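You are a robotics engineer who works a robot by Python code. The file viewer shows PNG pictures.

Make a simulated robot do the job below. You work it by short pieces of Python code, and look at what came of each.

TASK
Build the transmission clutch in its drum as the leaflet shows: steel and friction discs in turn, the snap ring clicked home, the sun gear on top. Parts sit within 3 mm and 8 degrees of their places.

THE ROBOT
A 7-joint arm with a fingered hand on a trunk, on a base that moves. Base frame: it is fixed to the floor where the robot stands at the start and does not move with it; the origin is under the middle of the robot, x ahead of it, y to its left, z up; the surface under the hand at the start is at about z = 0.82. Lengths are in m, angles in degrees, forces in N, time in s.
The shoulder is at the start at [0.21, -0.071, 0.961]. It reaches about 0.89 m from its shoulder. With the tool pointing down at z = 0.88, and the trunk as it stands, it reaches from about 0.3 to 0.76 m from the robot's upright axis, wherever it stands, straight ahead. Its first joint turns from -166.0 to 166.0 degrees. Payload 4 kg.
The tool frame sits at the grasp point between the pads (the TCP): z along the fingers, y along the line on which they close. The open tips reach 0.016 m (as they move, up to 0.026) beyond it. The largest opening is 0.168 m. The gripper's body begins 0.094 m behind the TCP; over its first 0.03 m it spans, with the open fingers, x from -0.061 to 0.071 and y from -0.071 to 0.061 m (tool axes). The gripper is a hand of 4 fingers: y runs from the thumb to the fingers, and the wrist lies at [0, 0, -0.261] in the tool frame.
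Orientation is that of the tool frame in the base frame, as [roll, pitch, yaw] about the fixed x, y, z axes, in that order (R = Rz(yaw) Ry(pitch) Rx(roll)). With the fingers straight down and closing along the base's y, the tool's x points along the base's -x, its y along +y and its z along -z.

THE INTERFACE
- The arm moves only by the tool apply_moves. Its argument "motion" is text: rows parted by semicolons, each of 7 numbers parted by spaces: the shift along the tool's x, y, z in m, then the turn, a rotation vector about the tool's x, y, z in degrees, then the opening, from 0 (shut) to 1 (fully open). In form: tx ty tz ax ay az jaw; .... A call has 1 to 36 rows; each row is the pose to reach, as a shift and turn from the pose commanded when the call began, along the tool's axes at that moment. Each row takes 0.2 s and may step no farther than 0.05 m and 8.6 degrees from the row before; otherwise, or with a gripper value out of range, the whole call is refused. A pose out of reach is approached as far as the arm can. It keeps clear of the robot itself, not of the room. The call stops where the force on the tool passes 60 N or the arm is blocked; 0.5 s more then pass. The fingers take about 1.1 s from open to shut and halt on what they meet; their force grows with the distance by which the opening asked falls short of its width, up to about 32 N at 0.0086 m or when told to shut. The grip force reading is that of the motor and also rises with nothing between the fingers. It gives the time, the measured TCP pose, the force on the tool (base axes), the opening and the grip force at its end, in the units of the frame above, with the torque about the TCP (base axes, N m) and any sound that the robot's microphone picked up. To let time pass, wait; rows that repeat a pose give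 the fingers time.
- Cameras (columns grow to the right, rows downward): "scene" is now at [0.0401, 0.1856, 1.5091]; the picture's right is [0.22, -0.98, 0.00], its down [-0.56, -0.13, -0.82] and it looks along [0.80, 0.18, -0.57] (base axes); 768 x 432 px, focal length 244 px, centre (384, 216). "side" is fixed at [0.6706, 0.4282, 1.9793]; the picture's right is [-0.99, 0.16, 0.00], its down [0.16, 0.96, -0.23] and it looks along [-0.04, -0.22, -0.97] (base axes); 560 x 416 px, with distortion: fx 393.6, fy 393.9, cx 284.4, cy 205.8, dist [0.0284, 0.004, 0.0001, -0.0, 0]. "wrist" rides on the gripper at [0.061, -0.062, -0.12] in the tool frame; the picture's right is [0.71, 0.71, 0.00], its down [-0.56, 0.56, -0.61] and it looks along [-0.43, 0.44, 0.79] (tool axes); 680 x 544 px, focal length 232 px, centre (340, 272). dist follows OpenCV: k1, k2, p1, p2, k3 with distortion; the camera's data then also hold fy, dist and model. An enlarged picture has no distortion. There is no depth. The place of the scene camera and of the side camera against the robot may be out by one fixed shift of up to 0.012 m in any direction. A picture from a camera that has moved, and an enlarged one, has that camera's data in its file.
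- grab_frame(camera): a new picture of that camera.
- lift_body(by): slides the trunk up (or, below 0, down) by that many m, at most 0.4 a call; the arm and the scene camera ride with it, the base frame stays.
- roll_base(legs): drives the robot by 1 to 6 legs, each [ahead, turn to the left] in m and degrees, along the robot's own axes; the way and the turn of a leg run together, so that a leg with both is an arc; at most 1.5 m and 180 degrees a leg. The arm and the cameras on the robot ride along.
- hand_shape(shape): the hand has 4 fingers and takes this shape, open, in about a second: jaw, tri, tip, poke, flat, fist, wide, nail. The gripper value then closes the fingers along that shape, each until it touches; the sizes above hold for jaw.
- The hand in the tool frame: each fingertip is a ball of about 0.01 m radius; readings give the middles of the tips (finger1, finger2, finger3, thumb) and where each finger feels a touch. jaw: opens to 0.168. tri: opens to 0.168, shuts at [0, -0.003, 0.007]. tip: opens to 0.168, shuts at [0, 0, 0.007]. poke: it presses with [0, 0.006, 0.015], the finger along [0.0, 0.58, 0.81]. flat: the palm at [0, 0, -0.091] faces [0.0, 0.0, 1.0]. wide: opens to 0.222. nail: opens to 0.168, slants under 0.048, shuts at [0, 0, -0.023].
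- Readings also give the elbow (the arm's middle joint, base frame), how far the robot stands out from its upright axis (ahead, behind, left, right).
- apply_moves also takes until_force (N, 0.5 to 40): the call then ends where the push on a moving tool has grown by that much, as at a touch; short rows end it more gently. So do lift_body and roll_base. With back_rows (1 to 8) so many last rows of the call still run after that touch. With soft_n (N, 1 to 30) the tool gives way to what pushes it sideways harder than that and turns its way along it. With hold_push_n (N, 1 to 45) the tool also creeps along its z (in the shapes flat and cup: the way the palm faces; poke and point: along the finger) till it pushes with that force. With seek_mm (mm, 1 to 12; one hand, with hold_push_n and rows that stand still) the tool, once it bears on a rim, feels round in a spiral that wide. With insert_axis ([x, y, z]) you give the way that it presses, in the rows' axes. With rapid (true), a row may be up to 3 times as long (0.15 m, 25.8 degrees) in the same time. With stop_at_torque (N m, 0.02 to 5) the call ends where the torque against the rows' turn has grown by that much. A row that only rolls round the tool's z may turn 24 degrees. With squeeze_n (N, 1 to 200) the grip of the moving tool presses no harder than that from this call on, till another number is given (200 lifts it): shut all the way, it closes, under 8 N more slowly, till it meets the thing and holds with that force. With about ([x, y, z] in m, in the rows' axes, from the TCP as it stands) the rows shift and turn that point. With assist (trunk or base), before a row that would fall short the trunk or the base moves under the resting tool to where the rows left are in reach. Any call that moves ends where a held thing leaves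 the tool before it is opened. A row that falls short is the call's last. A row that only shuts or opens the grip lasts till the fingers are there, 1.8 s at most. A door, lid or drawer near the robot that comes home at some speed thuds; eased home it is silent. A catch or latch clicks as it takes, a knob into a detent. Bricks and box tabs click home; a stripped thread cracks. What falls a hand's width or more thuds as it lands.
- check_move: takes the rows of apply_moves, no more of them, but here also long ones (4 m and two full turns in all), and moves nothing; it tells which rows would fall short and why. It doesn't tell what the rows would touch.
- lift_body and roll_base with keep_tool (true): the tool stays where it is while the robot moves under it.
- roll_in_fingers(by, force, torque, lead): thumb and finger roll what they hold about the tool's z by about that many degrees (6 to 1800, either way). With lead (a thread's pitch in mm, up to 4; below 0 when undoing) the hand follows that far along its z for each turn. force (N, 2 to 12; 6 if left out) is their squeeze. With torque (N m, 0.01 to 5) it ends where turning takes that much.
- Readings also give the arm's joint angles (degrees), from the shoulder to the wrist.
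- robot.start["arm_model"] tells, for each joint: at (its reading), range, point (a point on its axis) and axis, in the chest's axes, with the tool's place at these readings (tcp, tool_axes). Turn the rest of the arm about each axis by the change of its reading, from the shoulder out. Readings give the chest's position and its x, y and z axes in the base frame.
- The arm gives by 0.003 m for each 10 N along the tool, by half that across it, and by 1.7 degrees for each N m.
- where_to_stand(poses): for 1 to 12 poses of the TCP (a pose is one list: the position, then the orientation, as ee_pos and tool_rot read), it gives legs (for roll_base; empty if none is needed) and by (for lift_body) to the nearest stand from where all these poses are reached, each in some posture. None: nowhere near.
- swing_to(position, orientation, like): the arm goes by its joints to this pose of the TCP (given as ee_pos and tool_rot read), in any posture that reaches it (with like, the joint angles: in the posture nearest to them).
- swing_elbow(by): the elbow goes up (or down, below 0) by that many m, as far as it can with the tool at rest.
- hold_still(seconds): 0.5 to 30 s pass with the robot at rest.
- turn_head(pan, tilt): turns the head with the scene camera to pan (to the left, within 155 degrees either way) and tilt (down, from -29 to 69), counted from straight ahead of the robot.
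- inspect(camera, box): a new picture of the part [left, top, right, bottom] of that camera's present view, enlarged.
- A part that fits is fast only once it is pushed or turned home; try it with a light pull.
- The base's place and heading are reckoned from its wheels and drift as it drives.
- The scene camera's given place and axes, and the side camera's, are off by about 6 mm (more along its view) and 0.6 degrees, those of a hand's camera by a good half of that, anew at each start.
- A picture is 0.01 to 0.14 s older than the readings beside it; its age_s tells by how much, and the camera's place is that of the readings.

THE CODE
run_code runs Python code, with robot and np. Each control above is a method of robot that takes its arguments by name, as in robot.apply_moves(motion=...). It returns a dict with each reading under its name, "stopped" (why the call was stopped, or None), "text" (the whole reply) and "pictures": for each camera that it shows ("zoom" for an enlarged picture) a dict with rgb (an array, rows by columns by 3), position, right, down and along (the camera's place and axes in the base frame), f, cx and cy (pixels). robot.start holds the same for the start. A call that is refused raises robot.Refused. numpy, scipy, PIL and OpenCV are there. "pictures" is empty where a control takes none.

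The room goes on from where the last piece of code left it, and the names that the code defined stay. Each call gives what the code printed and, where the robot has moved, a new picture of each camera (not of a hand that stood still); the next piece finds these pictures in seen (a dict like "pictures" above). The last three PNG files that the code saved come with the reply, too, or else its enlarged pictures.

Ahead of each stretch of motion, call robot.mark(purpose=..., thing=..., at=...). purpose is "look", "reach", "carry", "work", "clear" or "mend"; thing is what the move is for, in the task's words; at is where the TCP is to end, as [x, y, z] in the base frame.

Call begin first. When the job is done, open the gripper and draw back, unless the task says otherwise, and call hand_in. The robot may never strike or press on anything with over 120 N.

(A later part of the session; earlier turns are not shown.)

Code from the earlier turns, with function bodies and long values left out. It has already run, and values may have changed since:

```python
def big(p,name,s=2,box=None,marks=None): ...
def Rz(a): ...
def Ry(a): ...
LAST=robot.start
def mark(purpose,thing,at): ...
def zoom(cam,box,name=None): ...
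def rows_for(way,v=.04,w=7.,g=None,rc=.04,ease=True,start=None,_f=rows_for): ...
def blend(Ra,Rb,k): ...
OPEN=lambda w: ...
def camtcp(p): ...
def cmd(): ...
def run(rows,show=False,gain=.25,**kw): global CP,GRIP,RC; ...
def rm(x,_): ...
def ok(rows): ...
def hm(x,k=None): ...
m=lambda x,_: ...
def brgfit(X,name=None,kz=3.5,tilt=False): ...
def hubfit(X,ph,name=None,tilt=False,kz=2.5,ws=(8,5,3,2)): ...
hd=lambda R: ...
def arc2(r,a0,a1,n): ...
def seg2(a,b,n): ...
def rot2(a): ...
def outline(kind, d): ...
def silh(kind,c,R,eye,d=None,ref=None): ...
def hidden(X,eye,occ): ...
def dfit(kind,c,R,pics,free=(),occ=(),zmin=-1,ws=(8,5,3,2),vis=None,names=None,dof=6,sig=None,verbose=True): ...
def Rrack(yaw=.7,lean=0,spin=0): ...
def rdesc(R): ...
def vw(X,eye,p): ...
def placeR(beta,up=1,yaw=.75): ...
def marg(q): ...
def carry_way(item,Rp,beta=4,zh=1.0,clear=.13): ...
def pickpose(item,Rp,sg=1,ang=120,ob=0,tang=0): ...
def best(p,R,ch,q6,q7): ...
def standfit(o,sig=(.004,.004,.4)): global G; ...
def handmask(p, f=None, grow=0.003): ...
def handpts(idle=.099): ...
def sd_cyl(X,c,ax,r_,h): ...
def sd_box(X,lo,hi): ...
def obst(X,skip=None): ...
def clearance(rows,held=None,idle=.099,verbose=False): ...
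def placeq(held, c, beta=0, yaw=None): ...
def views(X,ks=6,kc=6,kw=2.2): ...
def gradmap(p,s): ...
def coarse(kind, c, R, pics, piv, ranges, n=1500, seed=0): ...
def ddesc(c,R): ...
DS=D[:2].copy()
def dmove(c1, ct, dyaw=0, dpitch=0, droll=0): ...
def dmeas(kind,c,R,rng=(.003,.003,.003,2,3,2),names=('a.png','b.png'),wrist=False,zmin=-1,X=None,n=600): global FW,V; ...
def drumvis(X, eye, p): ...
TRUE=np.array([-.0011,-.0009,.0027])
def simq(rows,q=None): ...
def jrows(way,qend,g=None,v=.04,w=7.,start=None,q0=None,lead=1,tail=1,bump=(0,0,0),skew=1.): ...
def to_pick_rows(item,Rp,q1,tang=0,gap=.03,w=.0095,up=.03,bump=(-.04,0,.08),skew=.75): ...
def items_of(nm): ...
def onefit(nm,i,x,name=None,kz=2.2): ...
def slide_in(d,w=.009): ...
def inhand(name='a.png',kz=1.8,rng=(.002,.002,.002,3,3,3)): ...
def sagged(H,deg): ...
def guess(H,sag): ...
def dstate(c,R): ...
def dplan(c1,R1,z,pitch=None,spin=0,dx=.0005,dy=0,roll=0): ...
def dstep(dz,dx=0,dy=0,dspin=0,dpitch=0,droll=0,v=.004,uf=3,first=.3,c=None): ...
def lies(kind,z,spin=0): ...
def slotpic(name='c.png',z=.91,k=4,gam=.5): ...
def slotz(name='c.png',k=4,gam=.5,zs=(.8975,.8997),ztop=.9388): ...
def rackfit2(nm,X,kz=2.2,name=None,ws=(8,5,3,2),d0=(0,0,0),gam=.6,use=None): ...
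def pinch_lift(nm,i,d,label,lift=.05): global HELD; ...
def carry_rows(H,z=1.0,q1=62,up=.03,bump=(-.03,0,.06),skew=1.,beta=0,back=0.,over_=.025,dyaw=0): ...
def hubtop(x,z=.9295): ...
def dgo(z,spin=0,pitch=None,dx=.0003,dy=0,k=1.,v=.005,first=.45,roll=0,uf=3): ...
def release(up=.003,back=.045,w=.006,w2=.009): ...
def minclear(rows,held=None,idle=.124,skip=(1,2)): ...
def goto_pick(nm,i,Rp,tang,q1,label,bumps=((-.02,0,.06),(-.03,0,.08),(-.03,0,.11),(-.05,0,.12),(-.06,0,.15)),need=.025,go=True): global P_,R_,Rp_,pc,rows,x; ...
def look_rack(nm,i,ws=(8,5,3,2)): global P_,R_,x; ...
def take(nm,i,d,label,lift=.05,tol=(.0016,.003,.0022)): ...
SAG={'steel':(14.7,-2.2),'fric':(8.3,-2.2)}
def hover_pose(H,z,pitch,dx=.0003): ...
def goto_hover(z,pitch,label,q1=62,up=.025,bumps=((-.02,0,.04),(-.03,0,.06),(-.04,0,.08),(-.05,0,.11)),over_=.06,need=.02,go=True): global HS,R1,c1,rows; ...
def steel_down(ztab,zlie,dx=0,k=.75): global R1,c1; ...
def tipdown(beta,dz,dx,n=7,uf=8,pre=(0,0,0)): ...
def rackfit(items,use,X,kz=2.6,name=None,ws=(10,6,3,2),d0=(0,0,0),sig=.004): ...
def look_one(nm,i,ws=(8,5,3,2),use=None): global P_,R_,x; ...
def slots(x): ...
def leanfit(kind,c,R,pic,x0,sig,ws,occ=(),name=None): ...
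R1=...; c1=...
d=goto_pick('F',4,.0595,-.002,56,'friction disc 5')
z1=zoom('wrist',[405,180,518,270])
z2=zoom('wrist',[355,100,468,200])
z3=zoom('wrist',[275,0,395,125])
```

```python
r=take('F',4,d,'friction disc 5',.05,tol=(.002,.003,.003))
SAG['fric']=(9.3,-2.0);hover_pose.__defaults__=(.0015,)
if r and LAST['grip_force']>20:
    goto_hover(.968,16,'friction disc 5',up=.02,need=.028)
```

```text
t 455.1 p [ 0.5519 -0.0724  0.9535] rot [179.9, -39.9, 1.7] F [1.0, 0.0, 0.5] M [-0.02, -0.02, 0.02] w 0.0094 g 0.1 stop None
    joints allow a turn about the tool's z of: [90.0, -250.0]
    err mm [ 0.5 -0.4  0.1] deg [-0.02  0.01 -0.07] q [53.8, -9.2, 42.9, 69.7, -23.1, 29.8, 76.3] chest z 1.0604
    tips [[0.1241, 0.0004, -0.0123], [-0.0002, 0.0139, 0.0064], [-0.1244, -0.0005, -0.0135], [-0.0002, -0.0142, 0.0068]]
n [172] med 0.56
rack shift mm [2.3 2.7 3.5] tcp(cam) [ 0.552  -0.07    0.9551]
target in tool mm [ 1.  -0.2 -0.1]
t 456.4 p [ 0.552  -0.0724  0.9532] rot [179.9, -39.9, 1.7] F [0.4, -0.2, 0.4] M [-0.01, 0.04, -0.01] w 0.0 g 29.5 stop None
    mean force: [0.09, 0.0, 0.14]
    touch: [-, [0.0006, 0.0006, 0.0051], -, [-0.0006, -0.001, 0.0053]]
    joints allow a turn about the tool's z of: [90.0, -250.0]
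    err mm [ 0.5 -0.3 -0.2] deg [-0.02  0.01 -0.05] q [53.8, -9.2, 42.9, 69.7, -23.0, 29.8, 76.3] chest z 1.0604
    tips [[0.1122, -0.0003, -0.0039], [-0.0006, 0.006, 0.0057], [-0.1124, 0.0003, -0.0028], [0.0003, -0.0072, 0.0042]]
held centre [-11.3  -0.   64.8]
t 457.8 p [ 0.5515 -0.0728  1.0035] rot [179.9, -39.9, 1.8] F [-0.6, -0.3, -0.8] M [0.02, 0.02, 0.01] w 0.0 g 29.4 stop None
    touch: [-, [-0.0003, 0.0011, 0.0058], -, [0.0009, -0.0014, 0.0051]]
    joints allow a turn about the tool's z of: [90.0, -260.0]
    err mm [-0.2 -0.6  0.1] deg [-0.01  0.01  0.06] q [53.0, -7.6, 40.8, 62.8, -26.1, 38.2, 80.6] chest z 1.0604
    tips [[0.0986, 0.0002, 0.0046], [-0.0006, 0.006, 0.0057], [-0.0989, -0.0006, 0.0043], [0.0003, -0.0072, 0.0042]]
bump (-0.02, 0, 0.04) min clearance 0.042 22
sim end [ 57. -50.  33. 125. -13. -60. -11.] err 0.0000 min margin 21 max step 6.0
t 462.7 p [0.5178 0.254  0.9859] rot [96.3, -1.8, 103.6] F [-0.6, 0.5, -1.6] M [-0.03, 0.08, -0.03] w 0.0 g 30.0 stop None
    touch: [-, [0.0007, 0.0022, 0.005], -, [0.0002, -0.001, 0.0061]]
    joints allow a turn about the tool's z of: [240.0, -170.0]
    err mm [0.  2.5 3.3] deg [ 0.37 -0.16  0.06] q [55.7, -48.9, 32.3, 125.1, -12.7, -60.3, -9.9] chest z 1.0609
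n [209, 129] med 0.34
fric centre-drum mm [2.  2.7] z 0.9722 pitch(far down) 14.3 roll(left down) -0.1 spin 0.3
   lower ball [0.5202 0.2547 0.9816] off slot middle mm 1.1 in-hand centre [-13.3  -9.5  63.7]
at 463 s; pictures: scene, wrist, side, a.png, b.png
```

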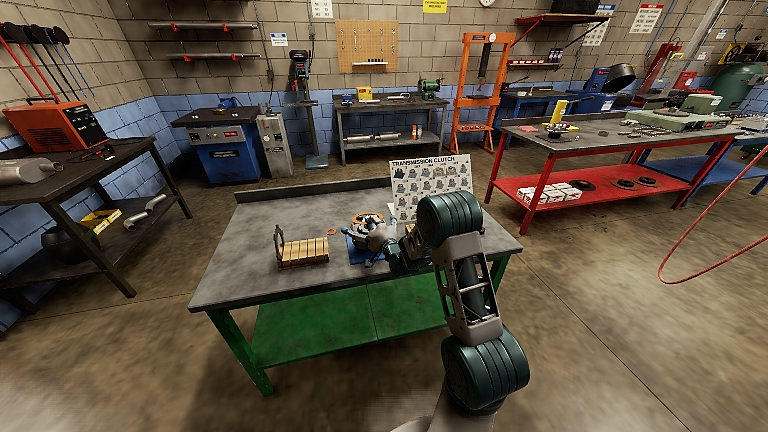

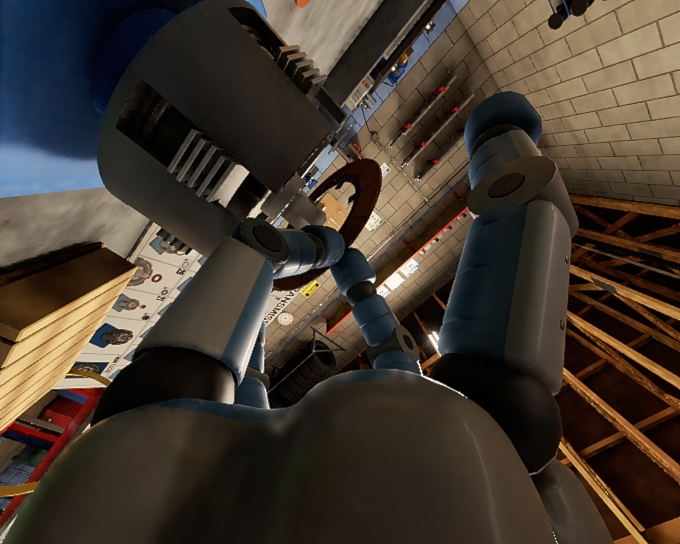

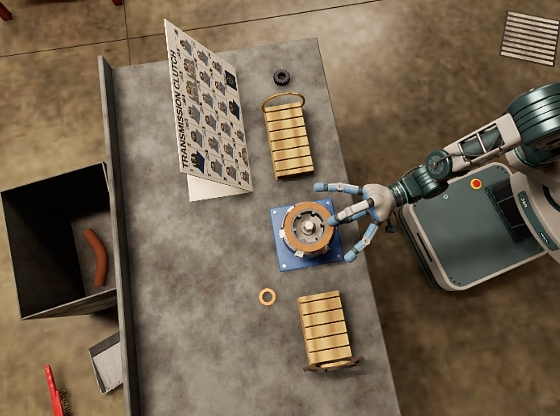

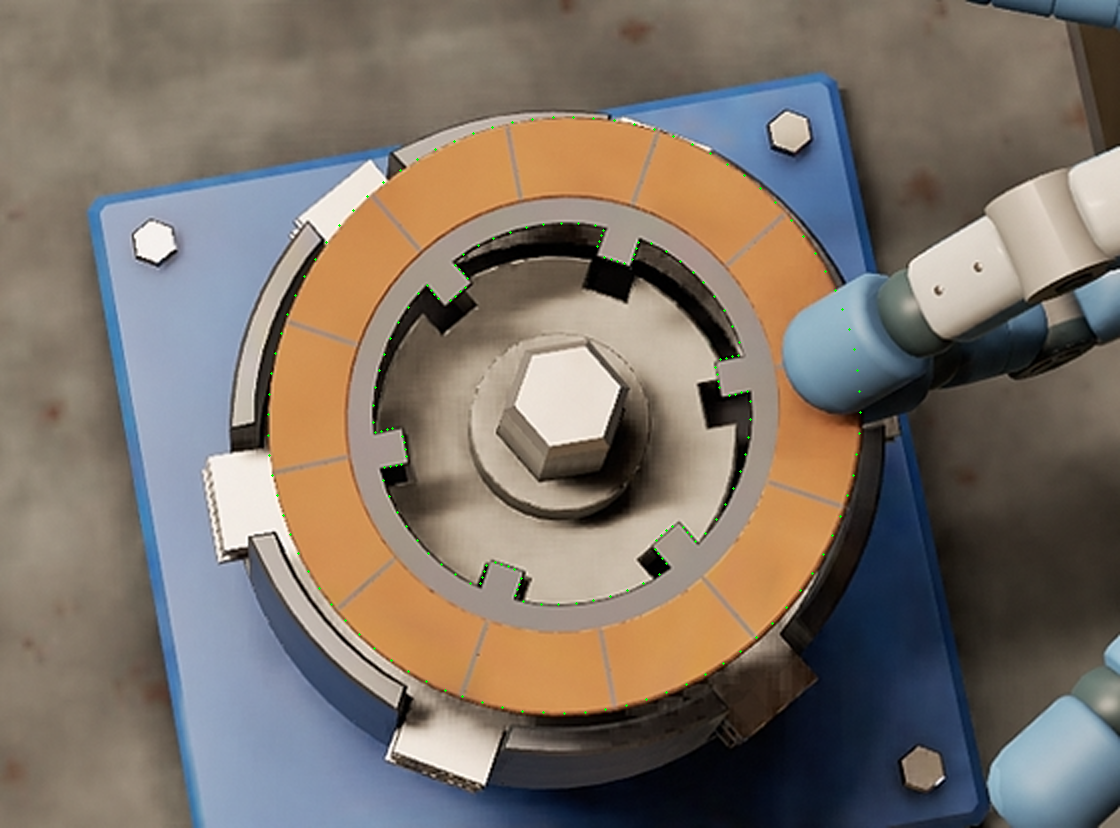

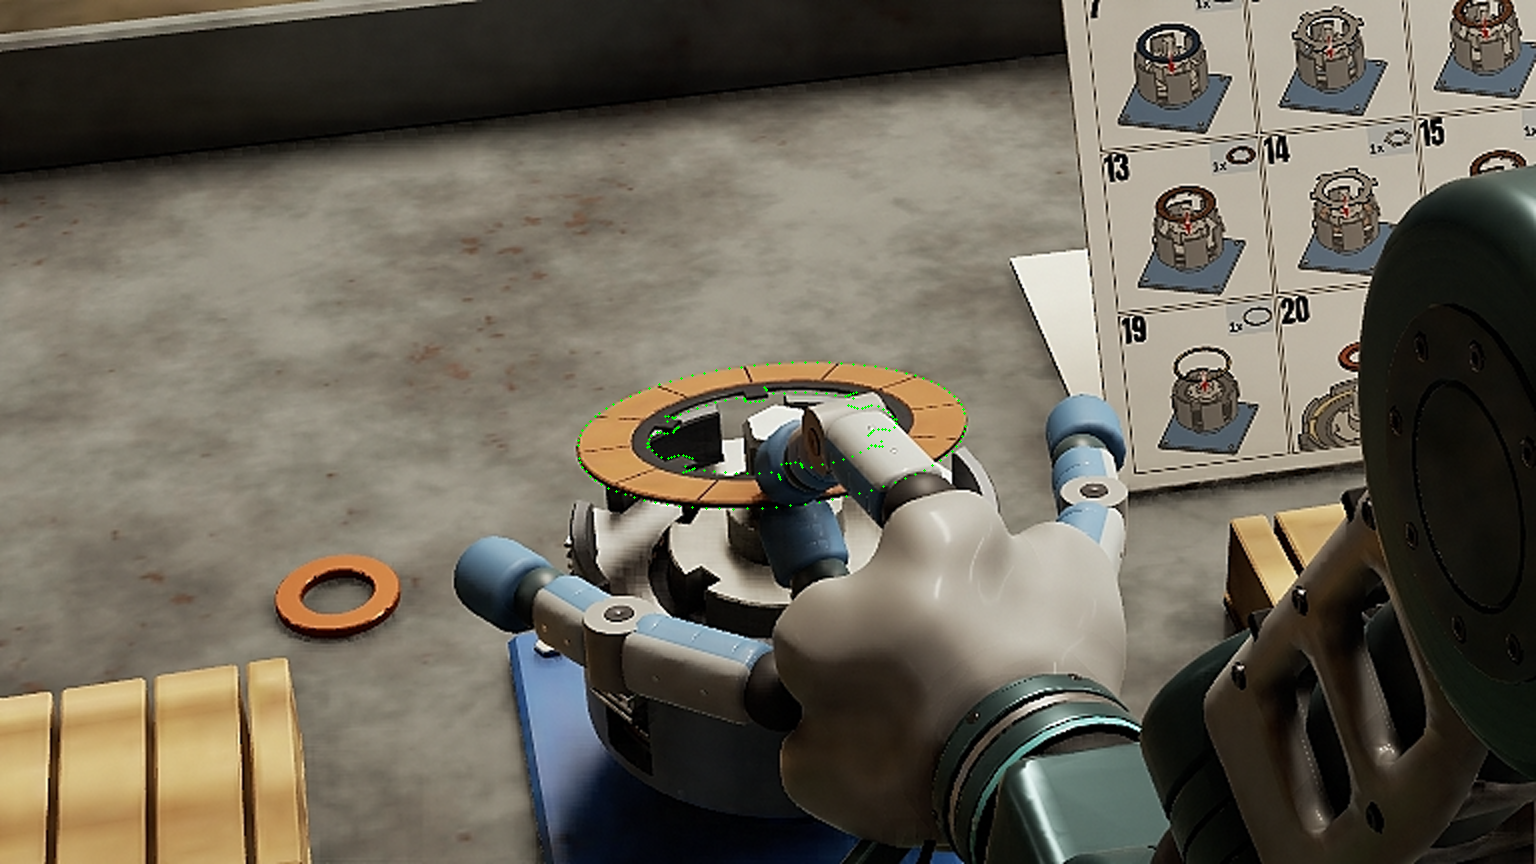

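```python
pt,rl,sp=dstate(c1,R1)
ct,Rd=dgo(.933+.0417*np.sin(np.radians(pt+.9)),spin=0,k=.7,v=.004,first=.4,dx=.0017,uf=2.5)
c1,R1=dmeas('fric',ct,Rd,[.003,.003,.004,3,5,2],X=ct)
```

```text
t 464.9 p [0.5186 0.2508 0.9565] rot [96.4, -1.8, 103.7] F [0.1, -0.3, -0.6] M [0.02, 0.05, -0.01] w 0.0 g 29.8 stop None
    touch: [-, [-0.0007, 0.0018, 0.0047], -, [0.0007, -0.0013, 0.0059]]
    joints allow a turn about the tool's z of: [250.0, -170.0]
    err mm [1.  0.4 1.4] deg [ 0.25 -0.02  0.38] q [58.3, -51.0, 39.1, 122.1, -15.2, -63.8, -12.6] chest z 1.0609
n [209, 101] med 0.32
fric centre-drum mm [ 2.4 -1. ] z 0.9431 pitch(far down) 15.5 roll(left down) -0.2 spin 0.4
   lower ball [0.522  0.2514 0.9505] off slot middle mm -2.6 in-hand centre [-13.4  -7.6  62. ]
at 465 s; pictures: scene, wrist, side, a.png, b.png
```

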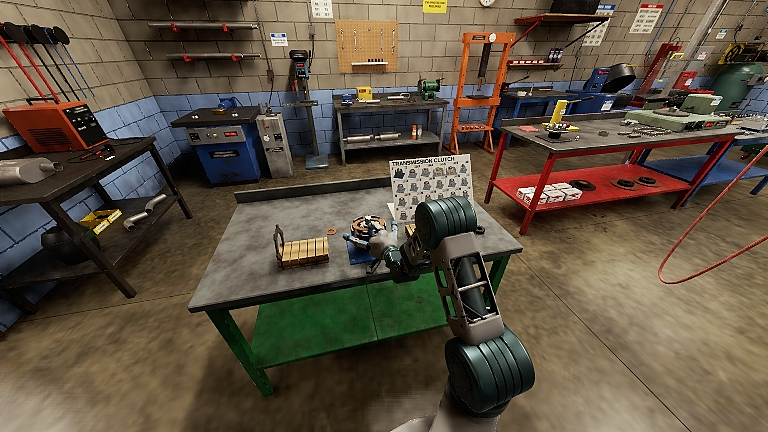

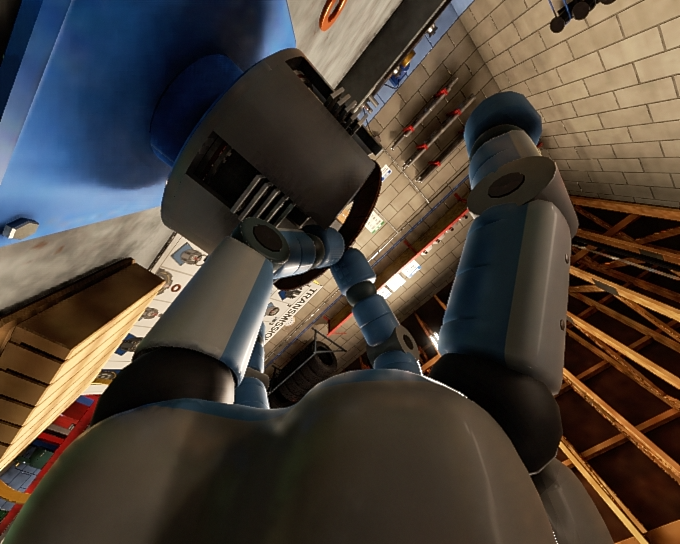

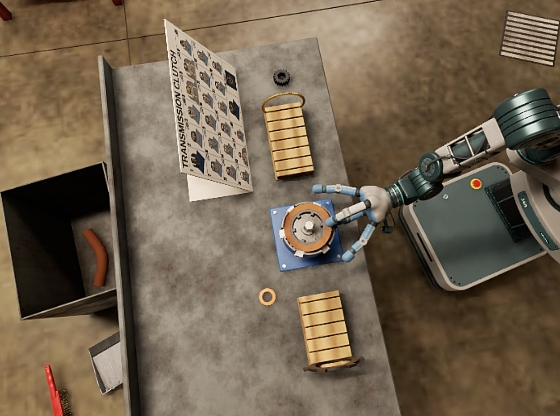

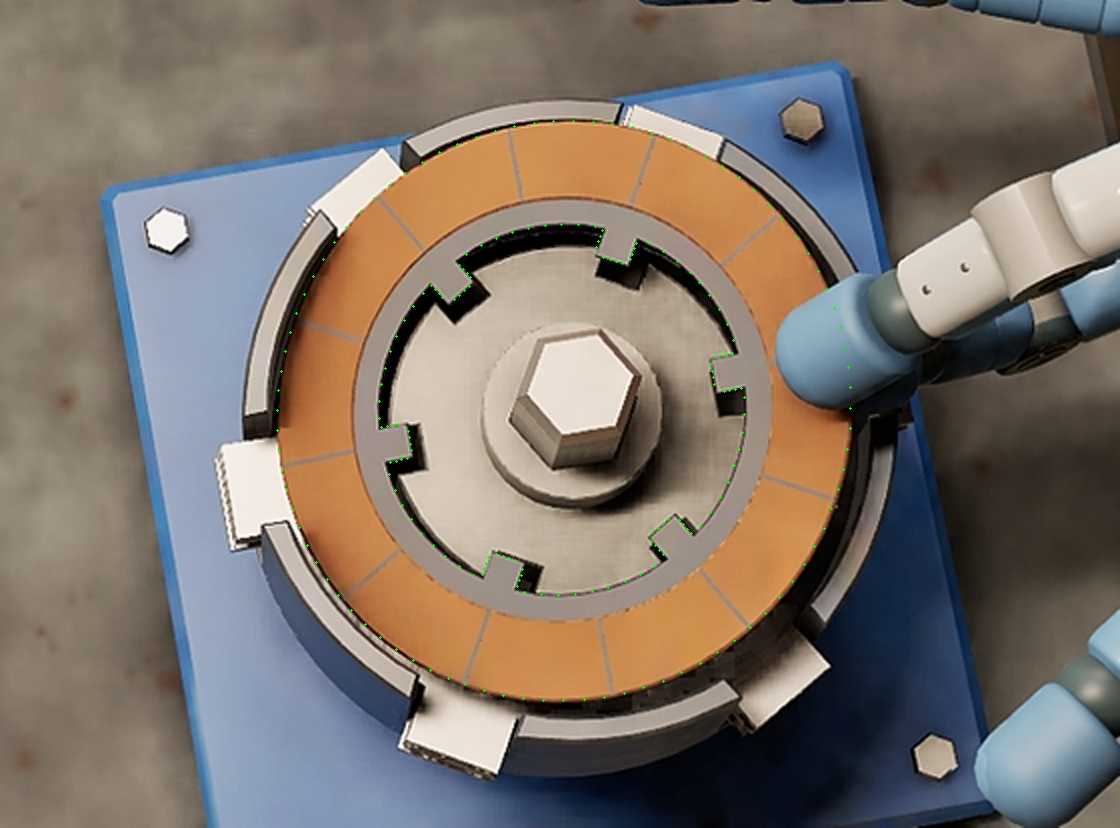

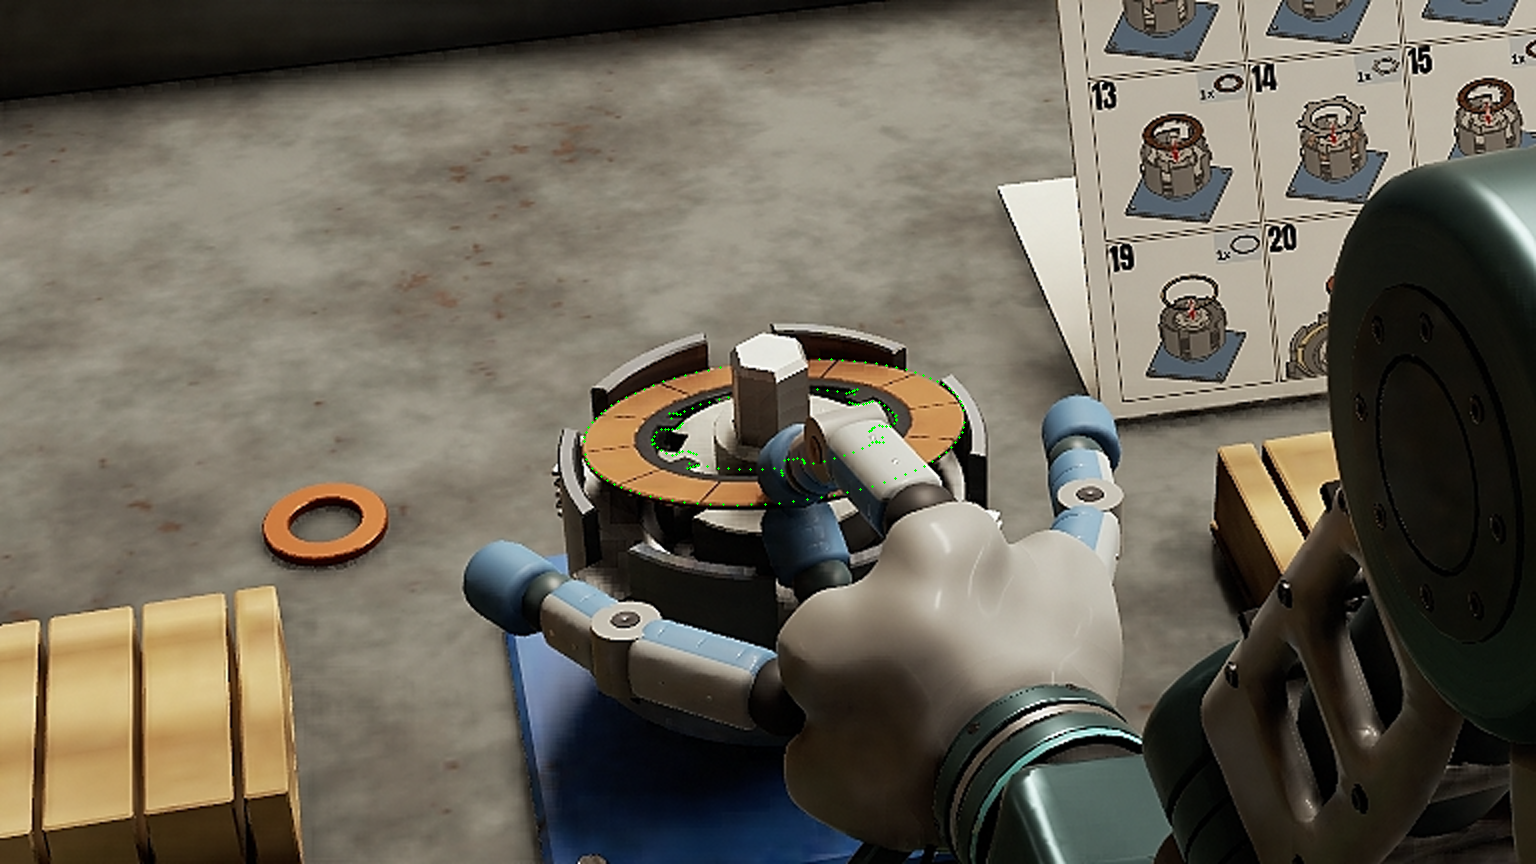

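```python
r=tipdown(11,-.007,-.0024,n=5,pre=(-.0005,.0008,-.006))
ct=np.r_[DS,.9335];c1,R1=dmeas('fric',ct,Ry(-3.3)@R1,[.002,.002,.004,2,4,2],X=ct)
```

```text
sim end [ 53. -46.  31. 125. -10. -48.  -7.] err 0.0000 min margin 22 max step 4.0
t 466.9 p [0.5155 0.2517 0.9439] rot [107.1, -2.9, 103.0] F [0.6, -0.1, -0.4] M [-0.01, -0.06, 0.02] w 0.0 g 30.1 stop None
    touch: [-, [-0.0008, 0.0012, 0.0056], -, [0.0002, -0.0011, 0.0041]]
    joints allow a turn about the tool's z of: [220.0, -170.0]
    err mm [0.3 0.3 0.4] deg [ 0.13 -0.28  0.  ] q [52.3, -44.4, 31.0, 125.3, -10.5, -48.6, -7.1] chest z 1.0609
    tips [[0.0965, -0.0009, 0.0048], [-0.0006, 0.006, 0.0057], [-0.0984, 0.0009, 0.0048], [-0.0003, -0.008, 0.0064]]
n [192, 85] med 0.35
fric centre-drum mm [0.3 0.3] z 0.9328 pitch(far down) 12.4 roll(left down) 0.0 spin -0.5
   lower ball [0.5192 0.2509 0.9374] off slot middle mm -2.5 in-hand centre [-11.6   5.4  63.6]
at 467 s; pictures: scene, wrist, side, a.png, b.png
```

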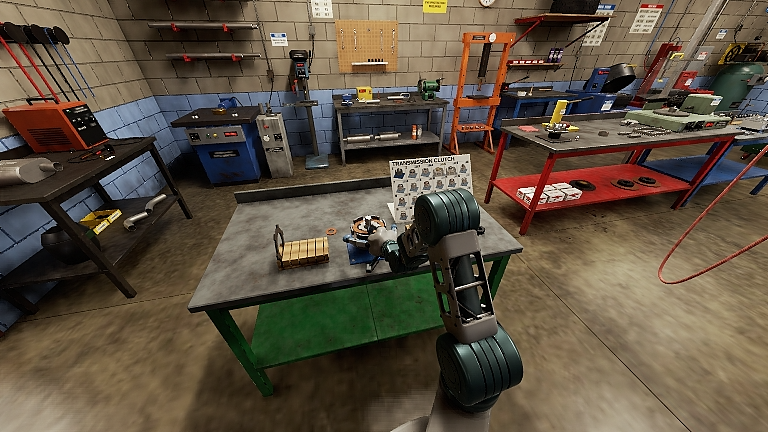

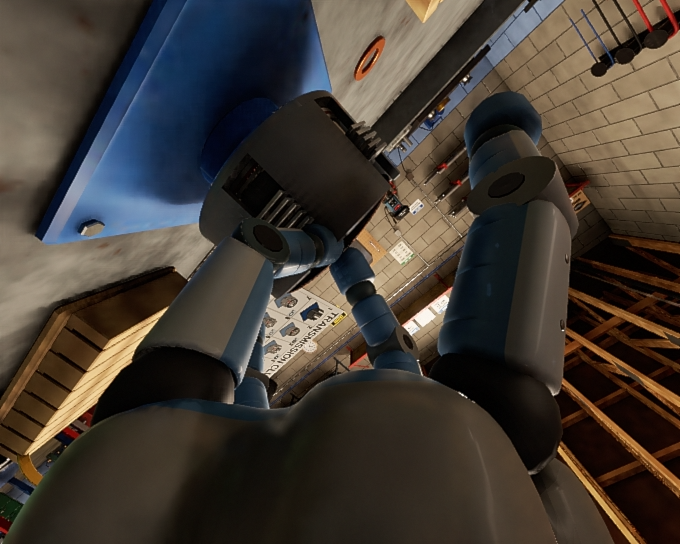

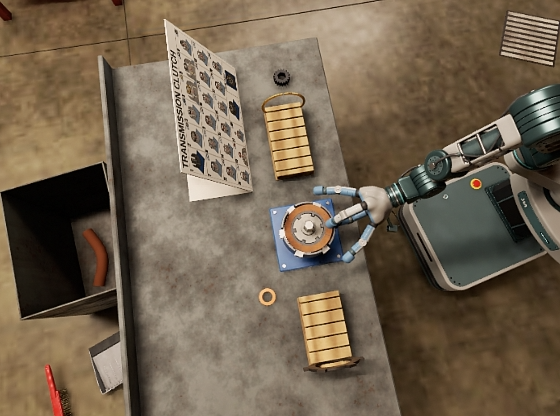

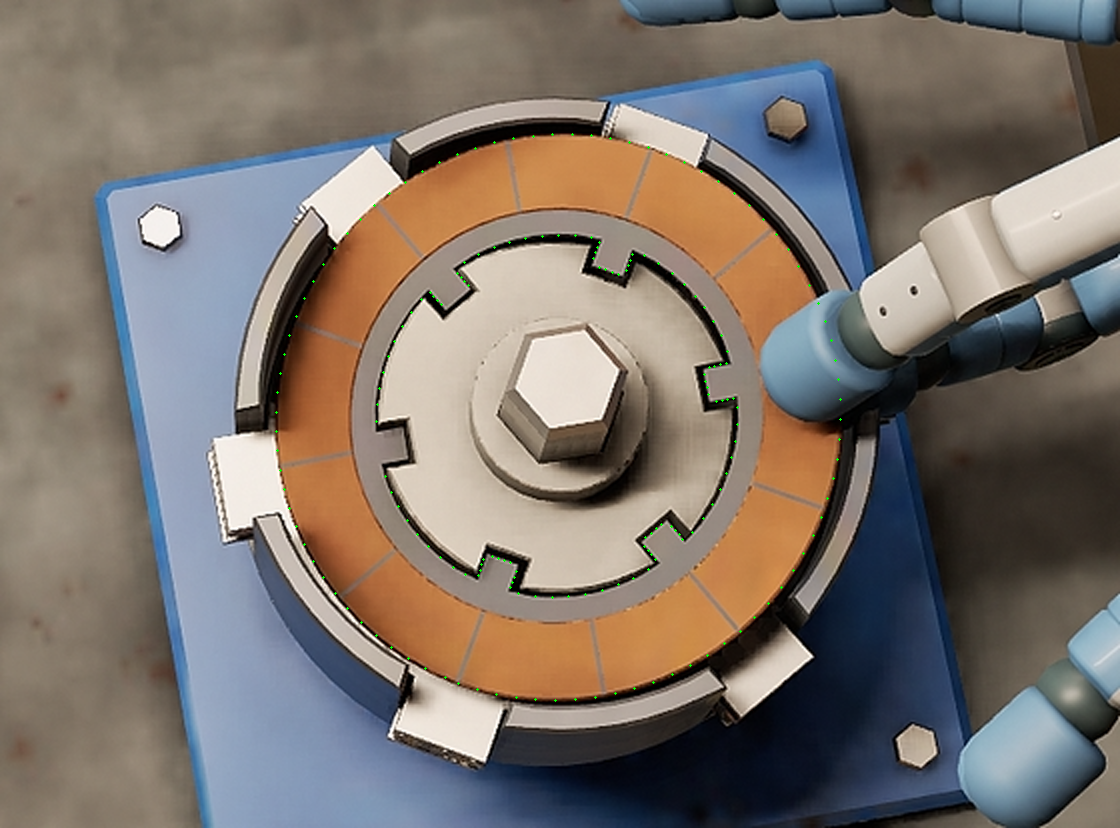

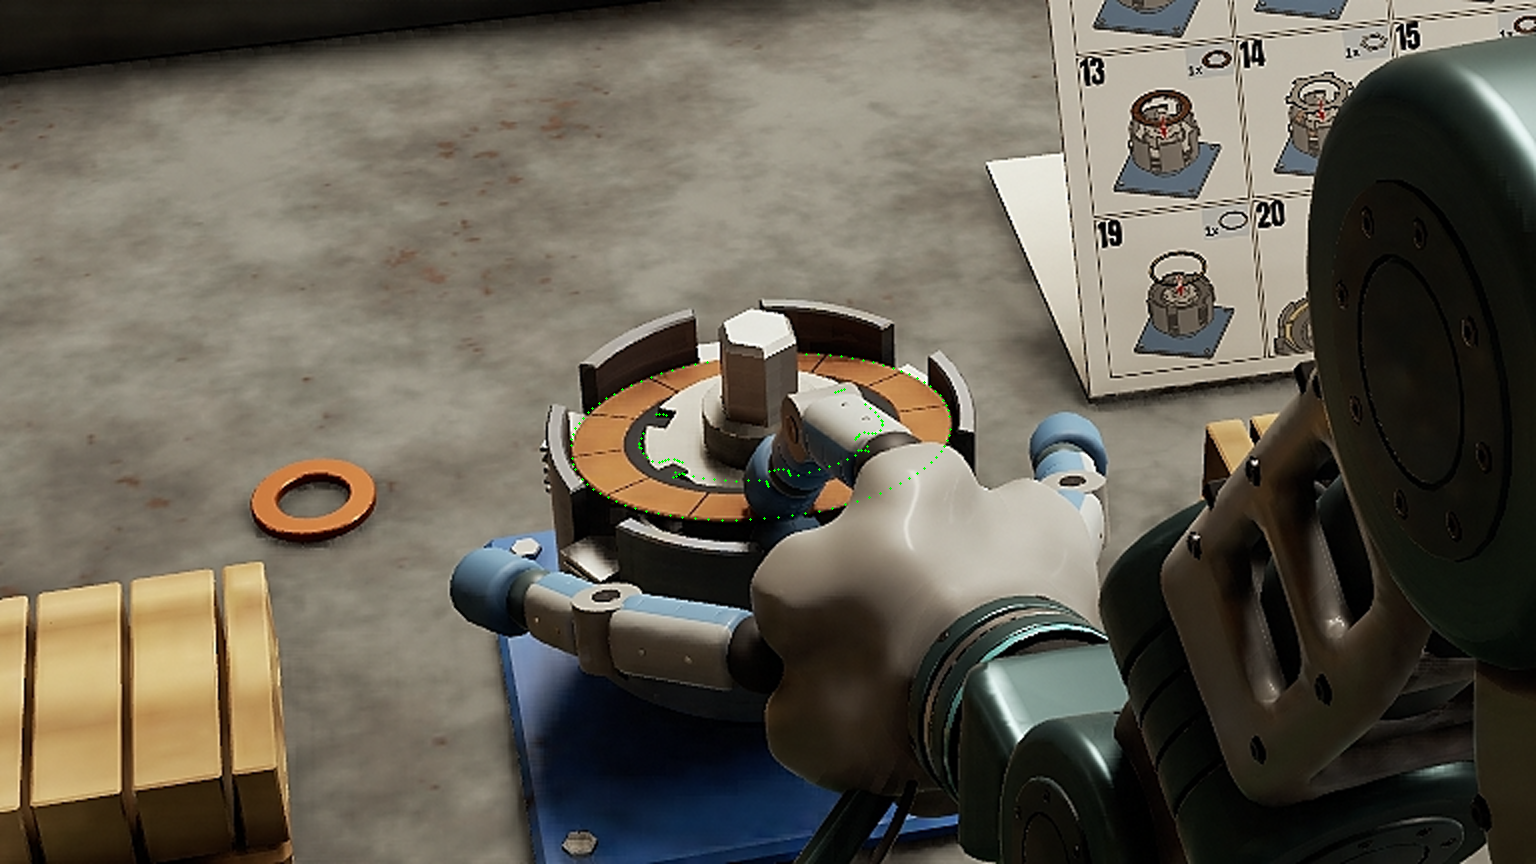

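```python
r=release(up=.002)
c1,R1=lies('fric',.9197);slotpic()
```

```text
t 469.6 p [0.4703 0.2473 0.9461] rot [107.3, -2.8, 102.9] F [-0.2, 1.1, -0.4] M [0.01, 0.01, 0.01] w 0.0092 g 0.0 stop None
    joints allow a turn about the tool's z of: [230.0, -180.0]
    err mm [-0.4  2.1  0.5] deg [-0.04 -0.03 -0.09] q [54.1, -47.2, 25.9, 135.7, -10.3, -53.8, -7.3] chest z 1.0609
    tips [[0.1235, -0.0008, -0.0123], [0.0004, 0.0128, 0.0069], [-0.1244, -0.0003, -0.0124], [-0.0005, -0.0131, 0.0063]]
n [117, 61] med 0.29
fric centre-drum mm [ 1.  -0.1] z 0.9271 pitch(far down) 7.1 roll(left down) 0.1 spin 0.8
   lower ball [0.4693 0.2462 0.9334] off slot middle mm 4.2 in-hand centre [-18.1  14.  112.1]
at 470 s; pictures: scene, wrist, side, a.png, b.png, c.png
```

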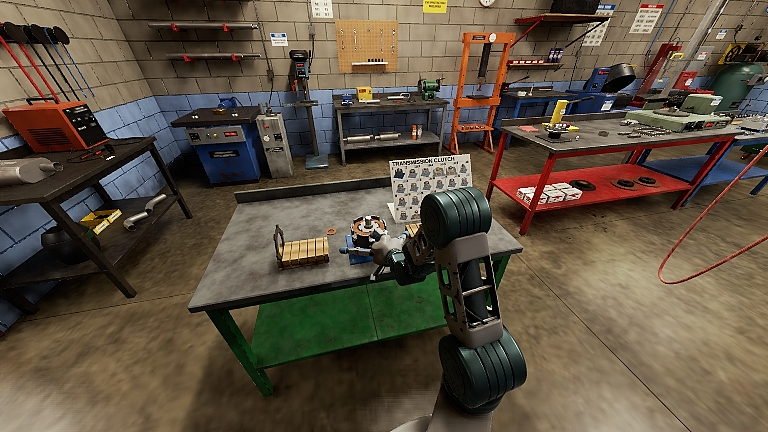

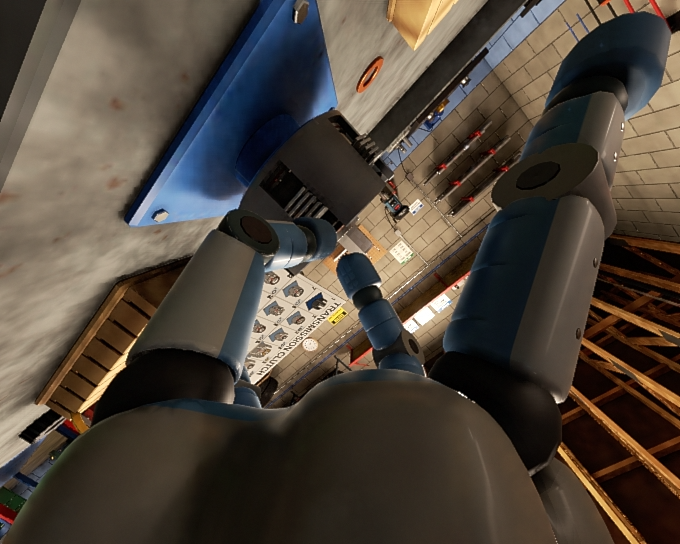

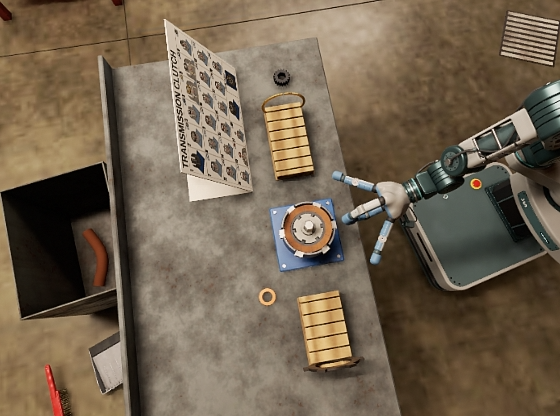

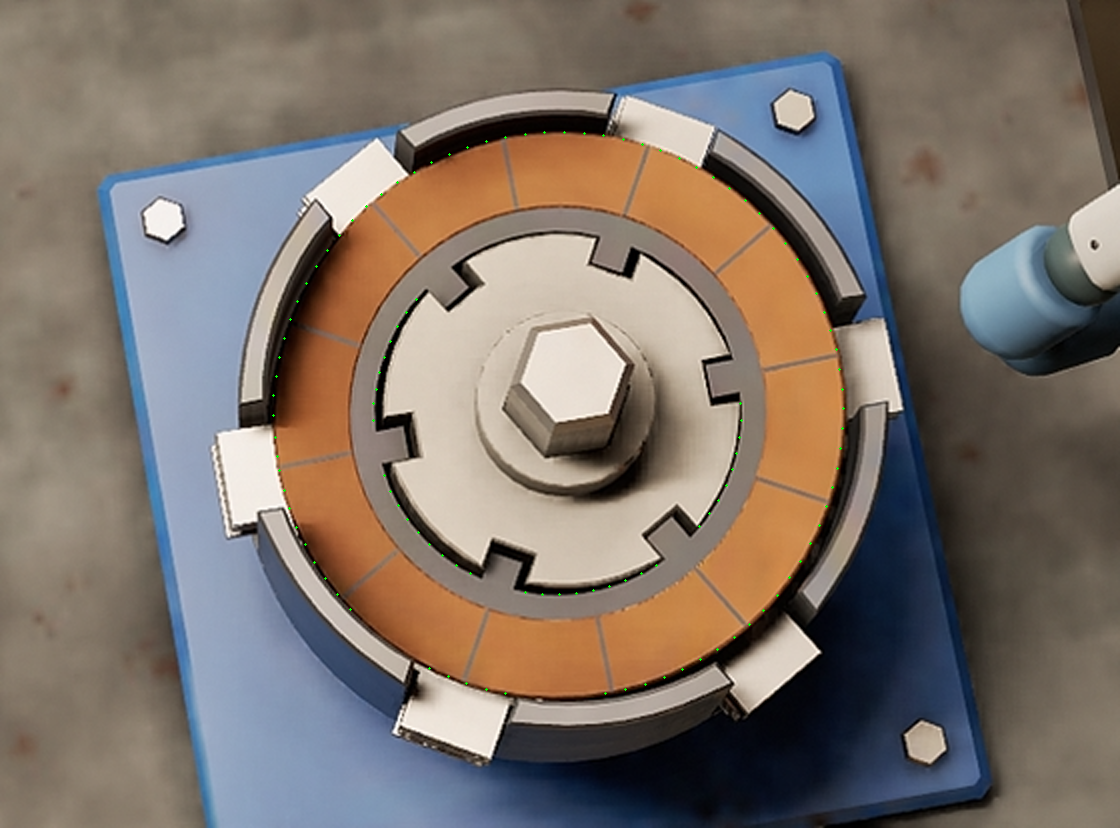

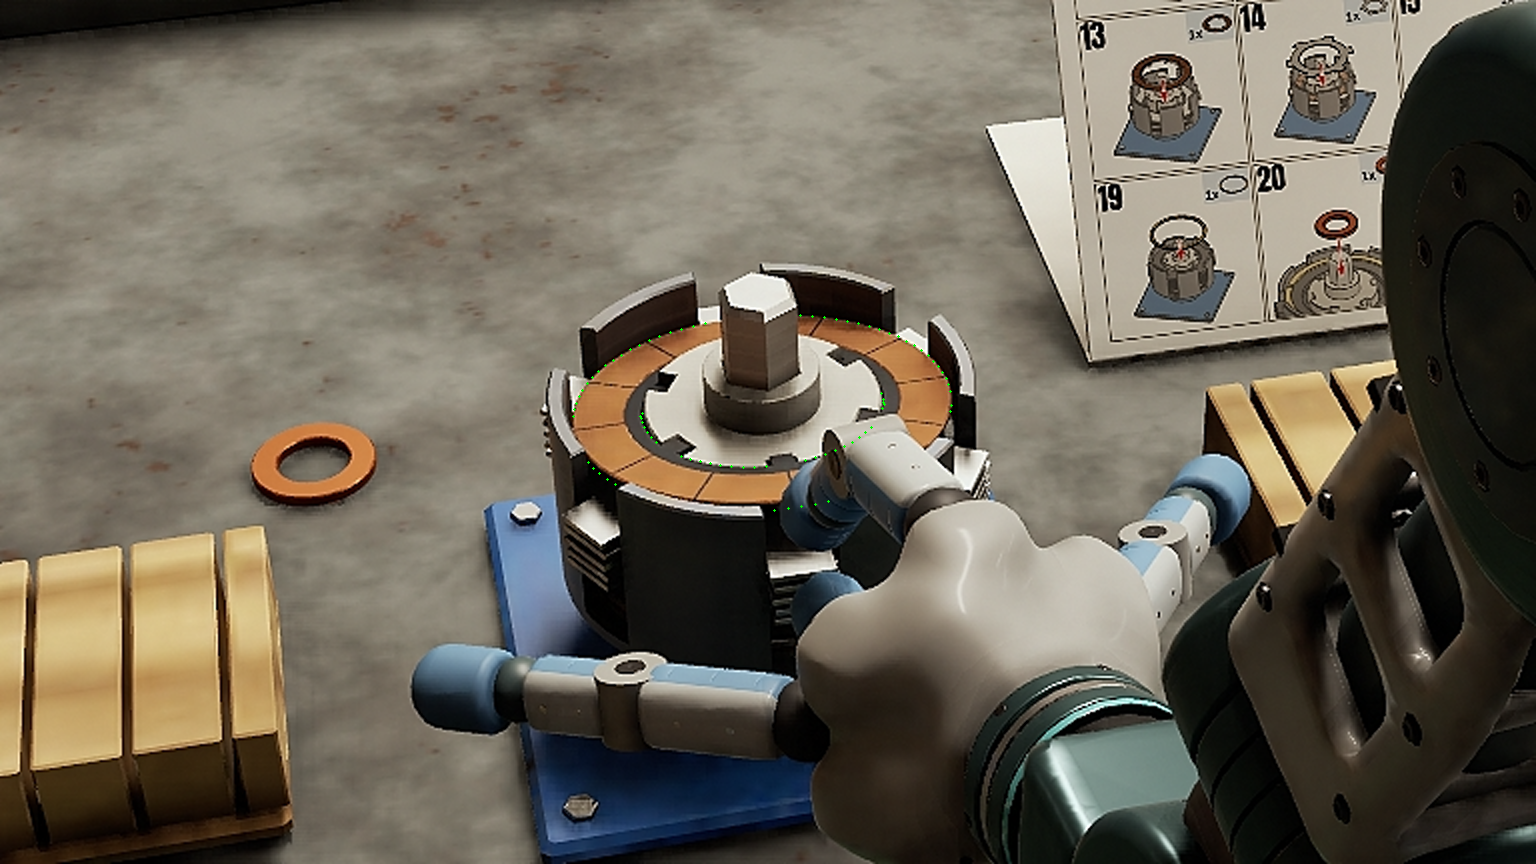

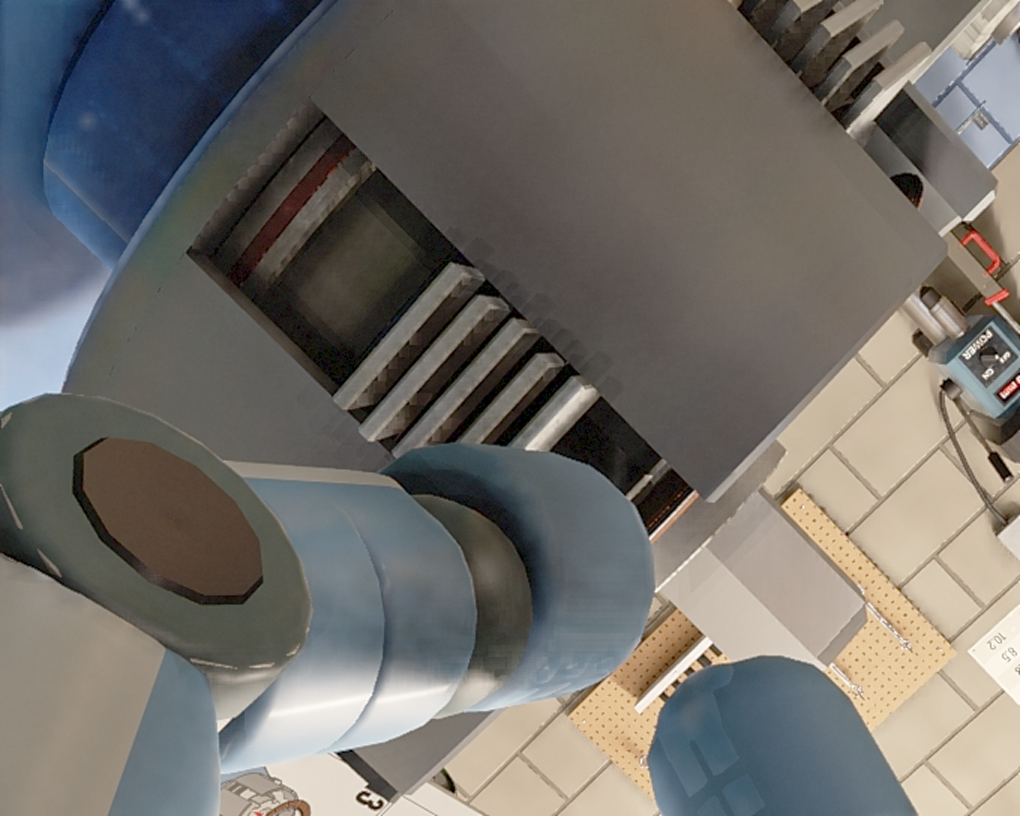

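```python
Rn=Rz(8)@Ry(52)@placeR(0,-1,0);TH=np.array([0,-.0105,.0065])
ztop=lambda r_: c1[2]+r_*np.sin(np.radians(7.1))+.0015
b0=np.array([DS[0]-.047,DS[1]-.001,ztop(.047)+.010+.004]);pn=b0-TRUE-Rn@TH
p0,R0=cmd();rows=rows_for([(p0+[.012,0,.022],blend(R0,Rn,.3)),(pn+[-.012,0,.018],blend(R0,Rn,.9)),(pn,Rn)],v=.02,w=5,g=OPEN(.002),rc=.02)
print(len(rows));simq(rows)
HP,rad=handpts(.12)
for p,R,g in rows[::2]+rows[-1:]: print(p.round(3),{k:round(float((v-rad).min())*1000) for k,v in obst(p+HP@R.T).items() if k in('drum','shaft')})
if ok(rows):
    mark('mend','friction disc 5',pn);r=run(rows,show=True)
    V,FW=views(b0);P_,R_=camtcp(FW);tp=np.array(LAST['fingertips']);b=P_+R_@tp[3]+TRUE;print('thumb',b-np.r_[DS,0],'wanted',b0-np.r_[DS,0]);big(V[0],'a.png',2);big(V[2],'b.png',2)
```

```text
9
sim end [ 39. -32.  23.  99.  -1.  19.  -1.] err 0.0000 min margin 12 max step 12.0
[0.474 0.246 0.951] {'drum': 20, 'shaft': 73}
[0.487 0.246 0.968] {'drum': 15, 'shaft': 58}
[0.506 0.249 0.972] {'drum': 12, 'shaft': 39}
[0.526 0.252 0.972] {'drum': 12, 'shaft': 19}
[0.537 0.252 0.957] {'drum': -2, 'shaft': 7}
[0.537 0.252 0.957] {'drum': -2, 'shaft': 7}
t 471.9 p [0.5344 0.2516 0.9571] rot [142.4, 0.1, 98.9] F [0.1, -0.5, -0.2] M [-0.04, 0.03, 0.01] w 0.0 g 29.7 stop None
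    joints allow a turn about the tool's z of: [180.0, -170.0]
    err mm [-2.5 -0.7 -0.2] deg [-0.15  0.38  0.04] q [40.0, -33.4, 23.6, 98.7, -0.7, 20.0, -0.7] chest z 1.0597
    tips [[0.0994, 0.0002, 0.0036], [-0.0004, 0.0064, 0.0061], [-0.099, 0.0001, 0.0044], [-0.0001, -0.0058, 0.0047]]
thumb [-0.0462 -0.0013  0.952 ] wanted [-0.047  -0.001   0.9484]
at 472 s; pictures: scene, wrist, side, a.png, b.png
```

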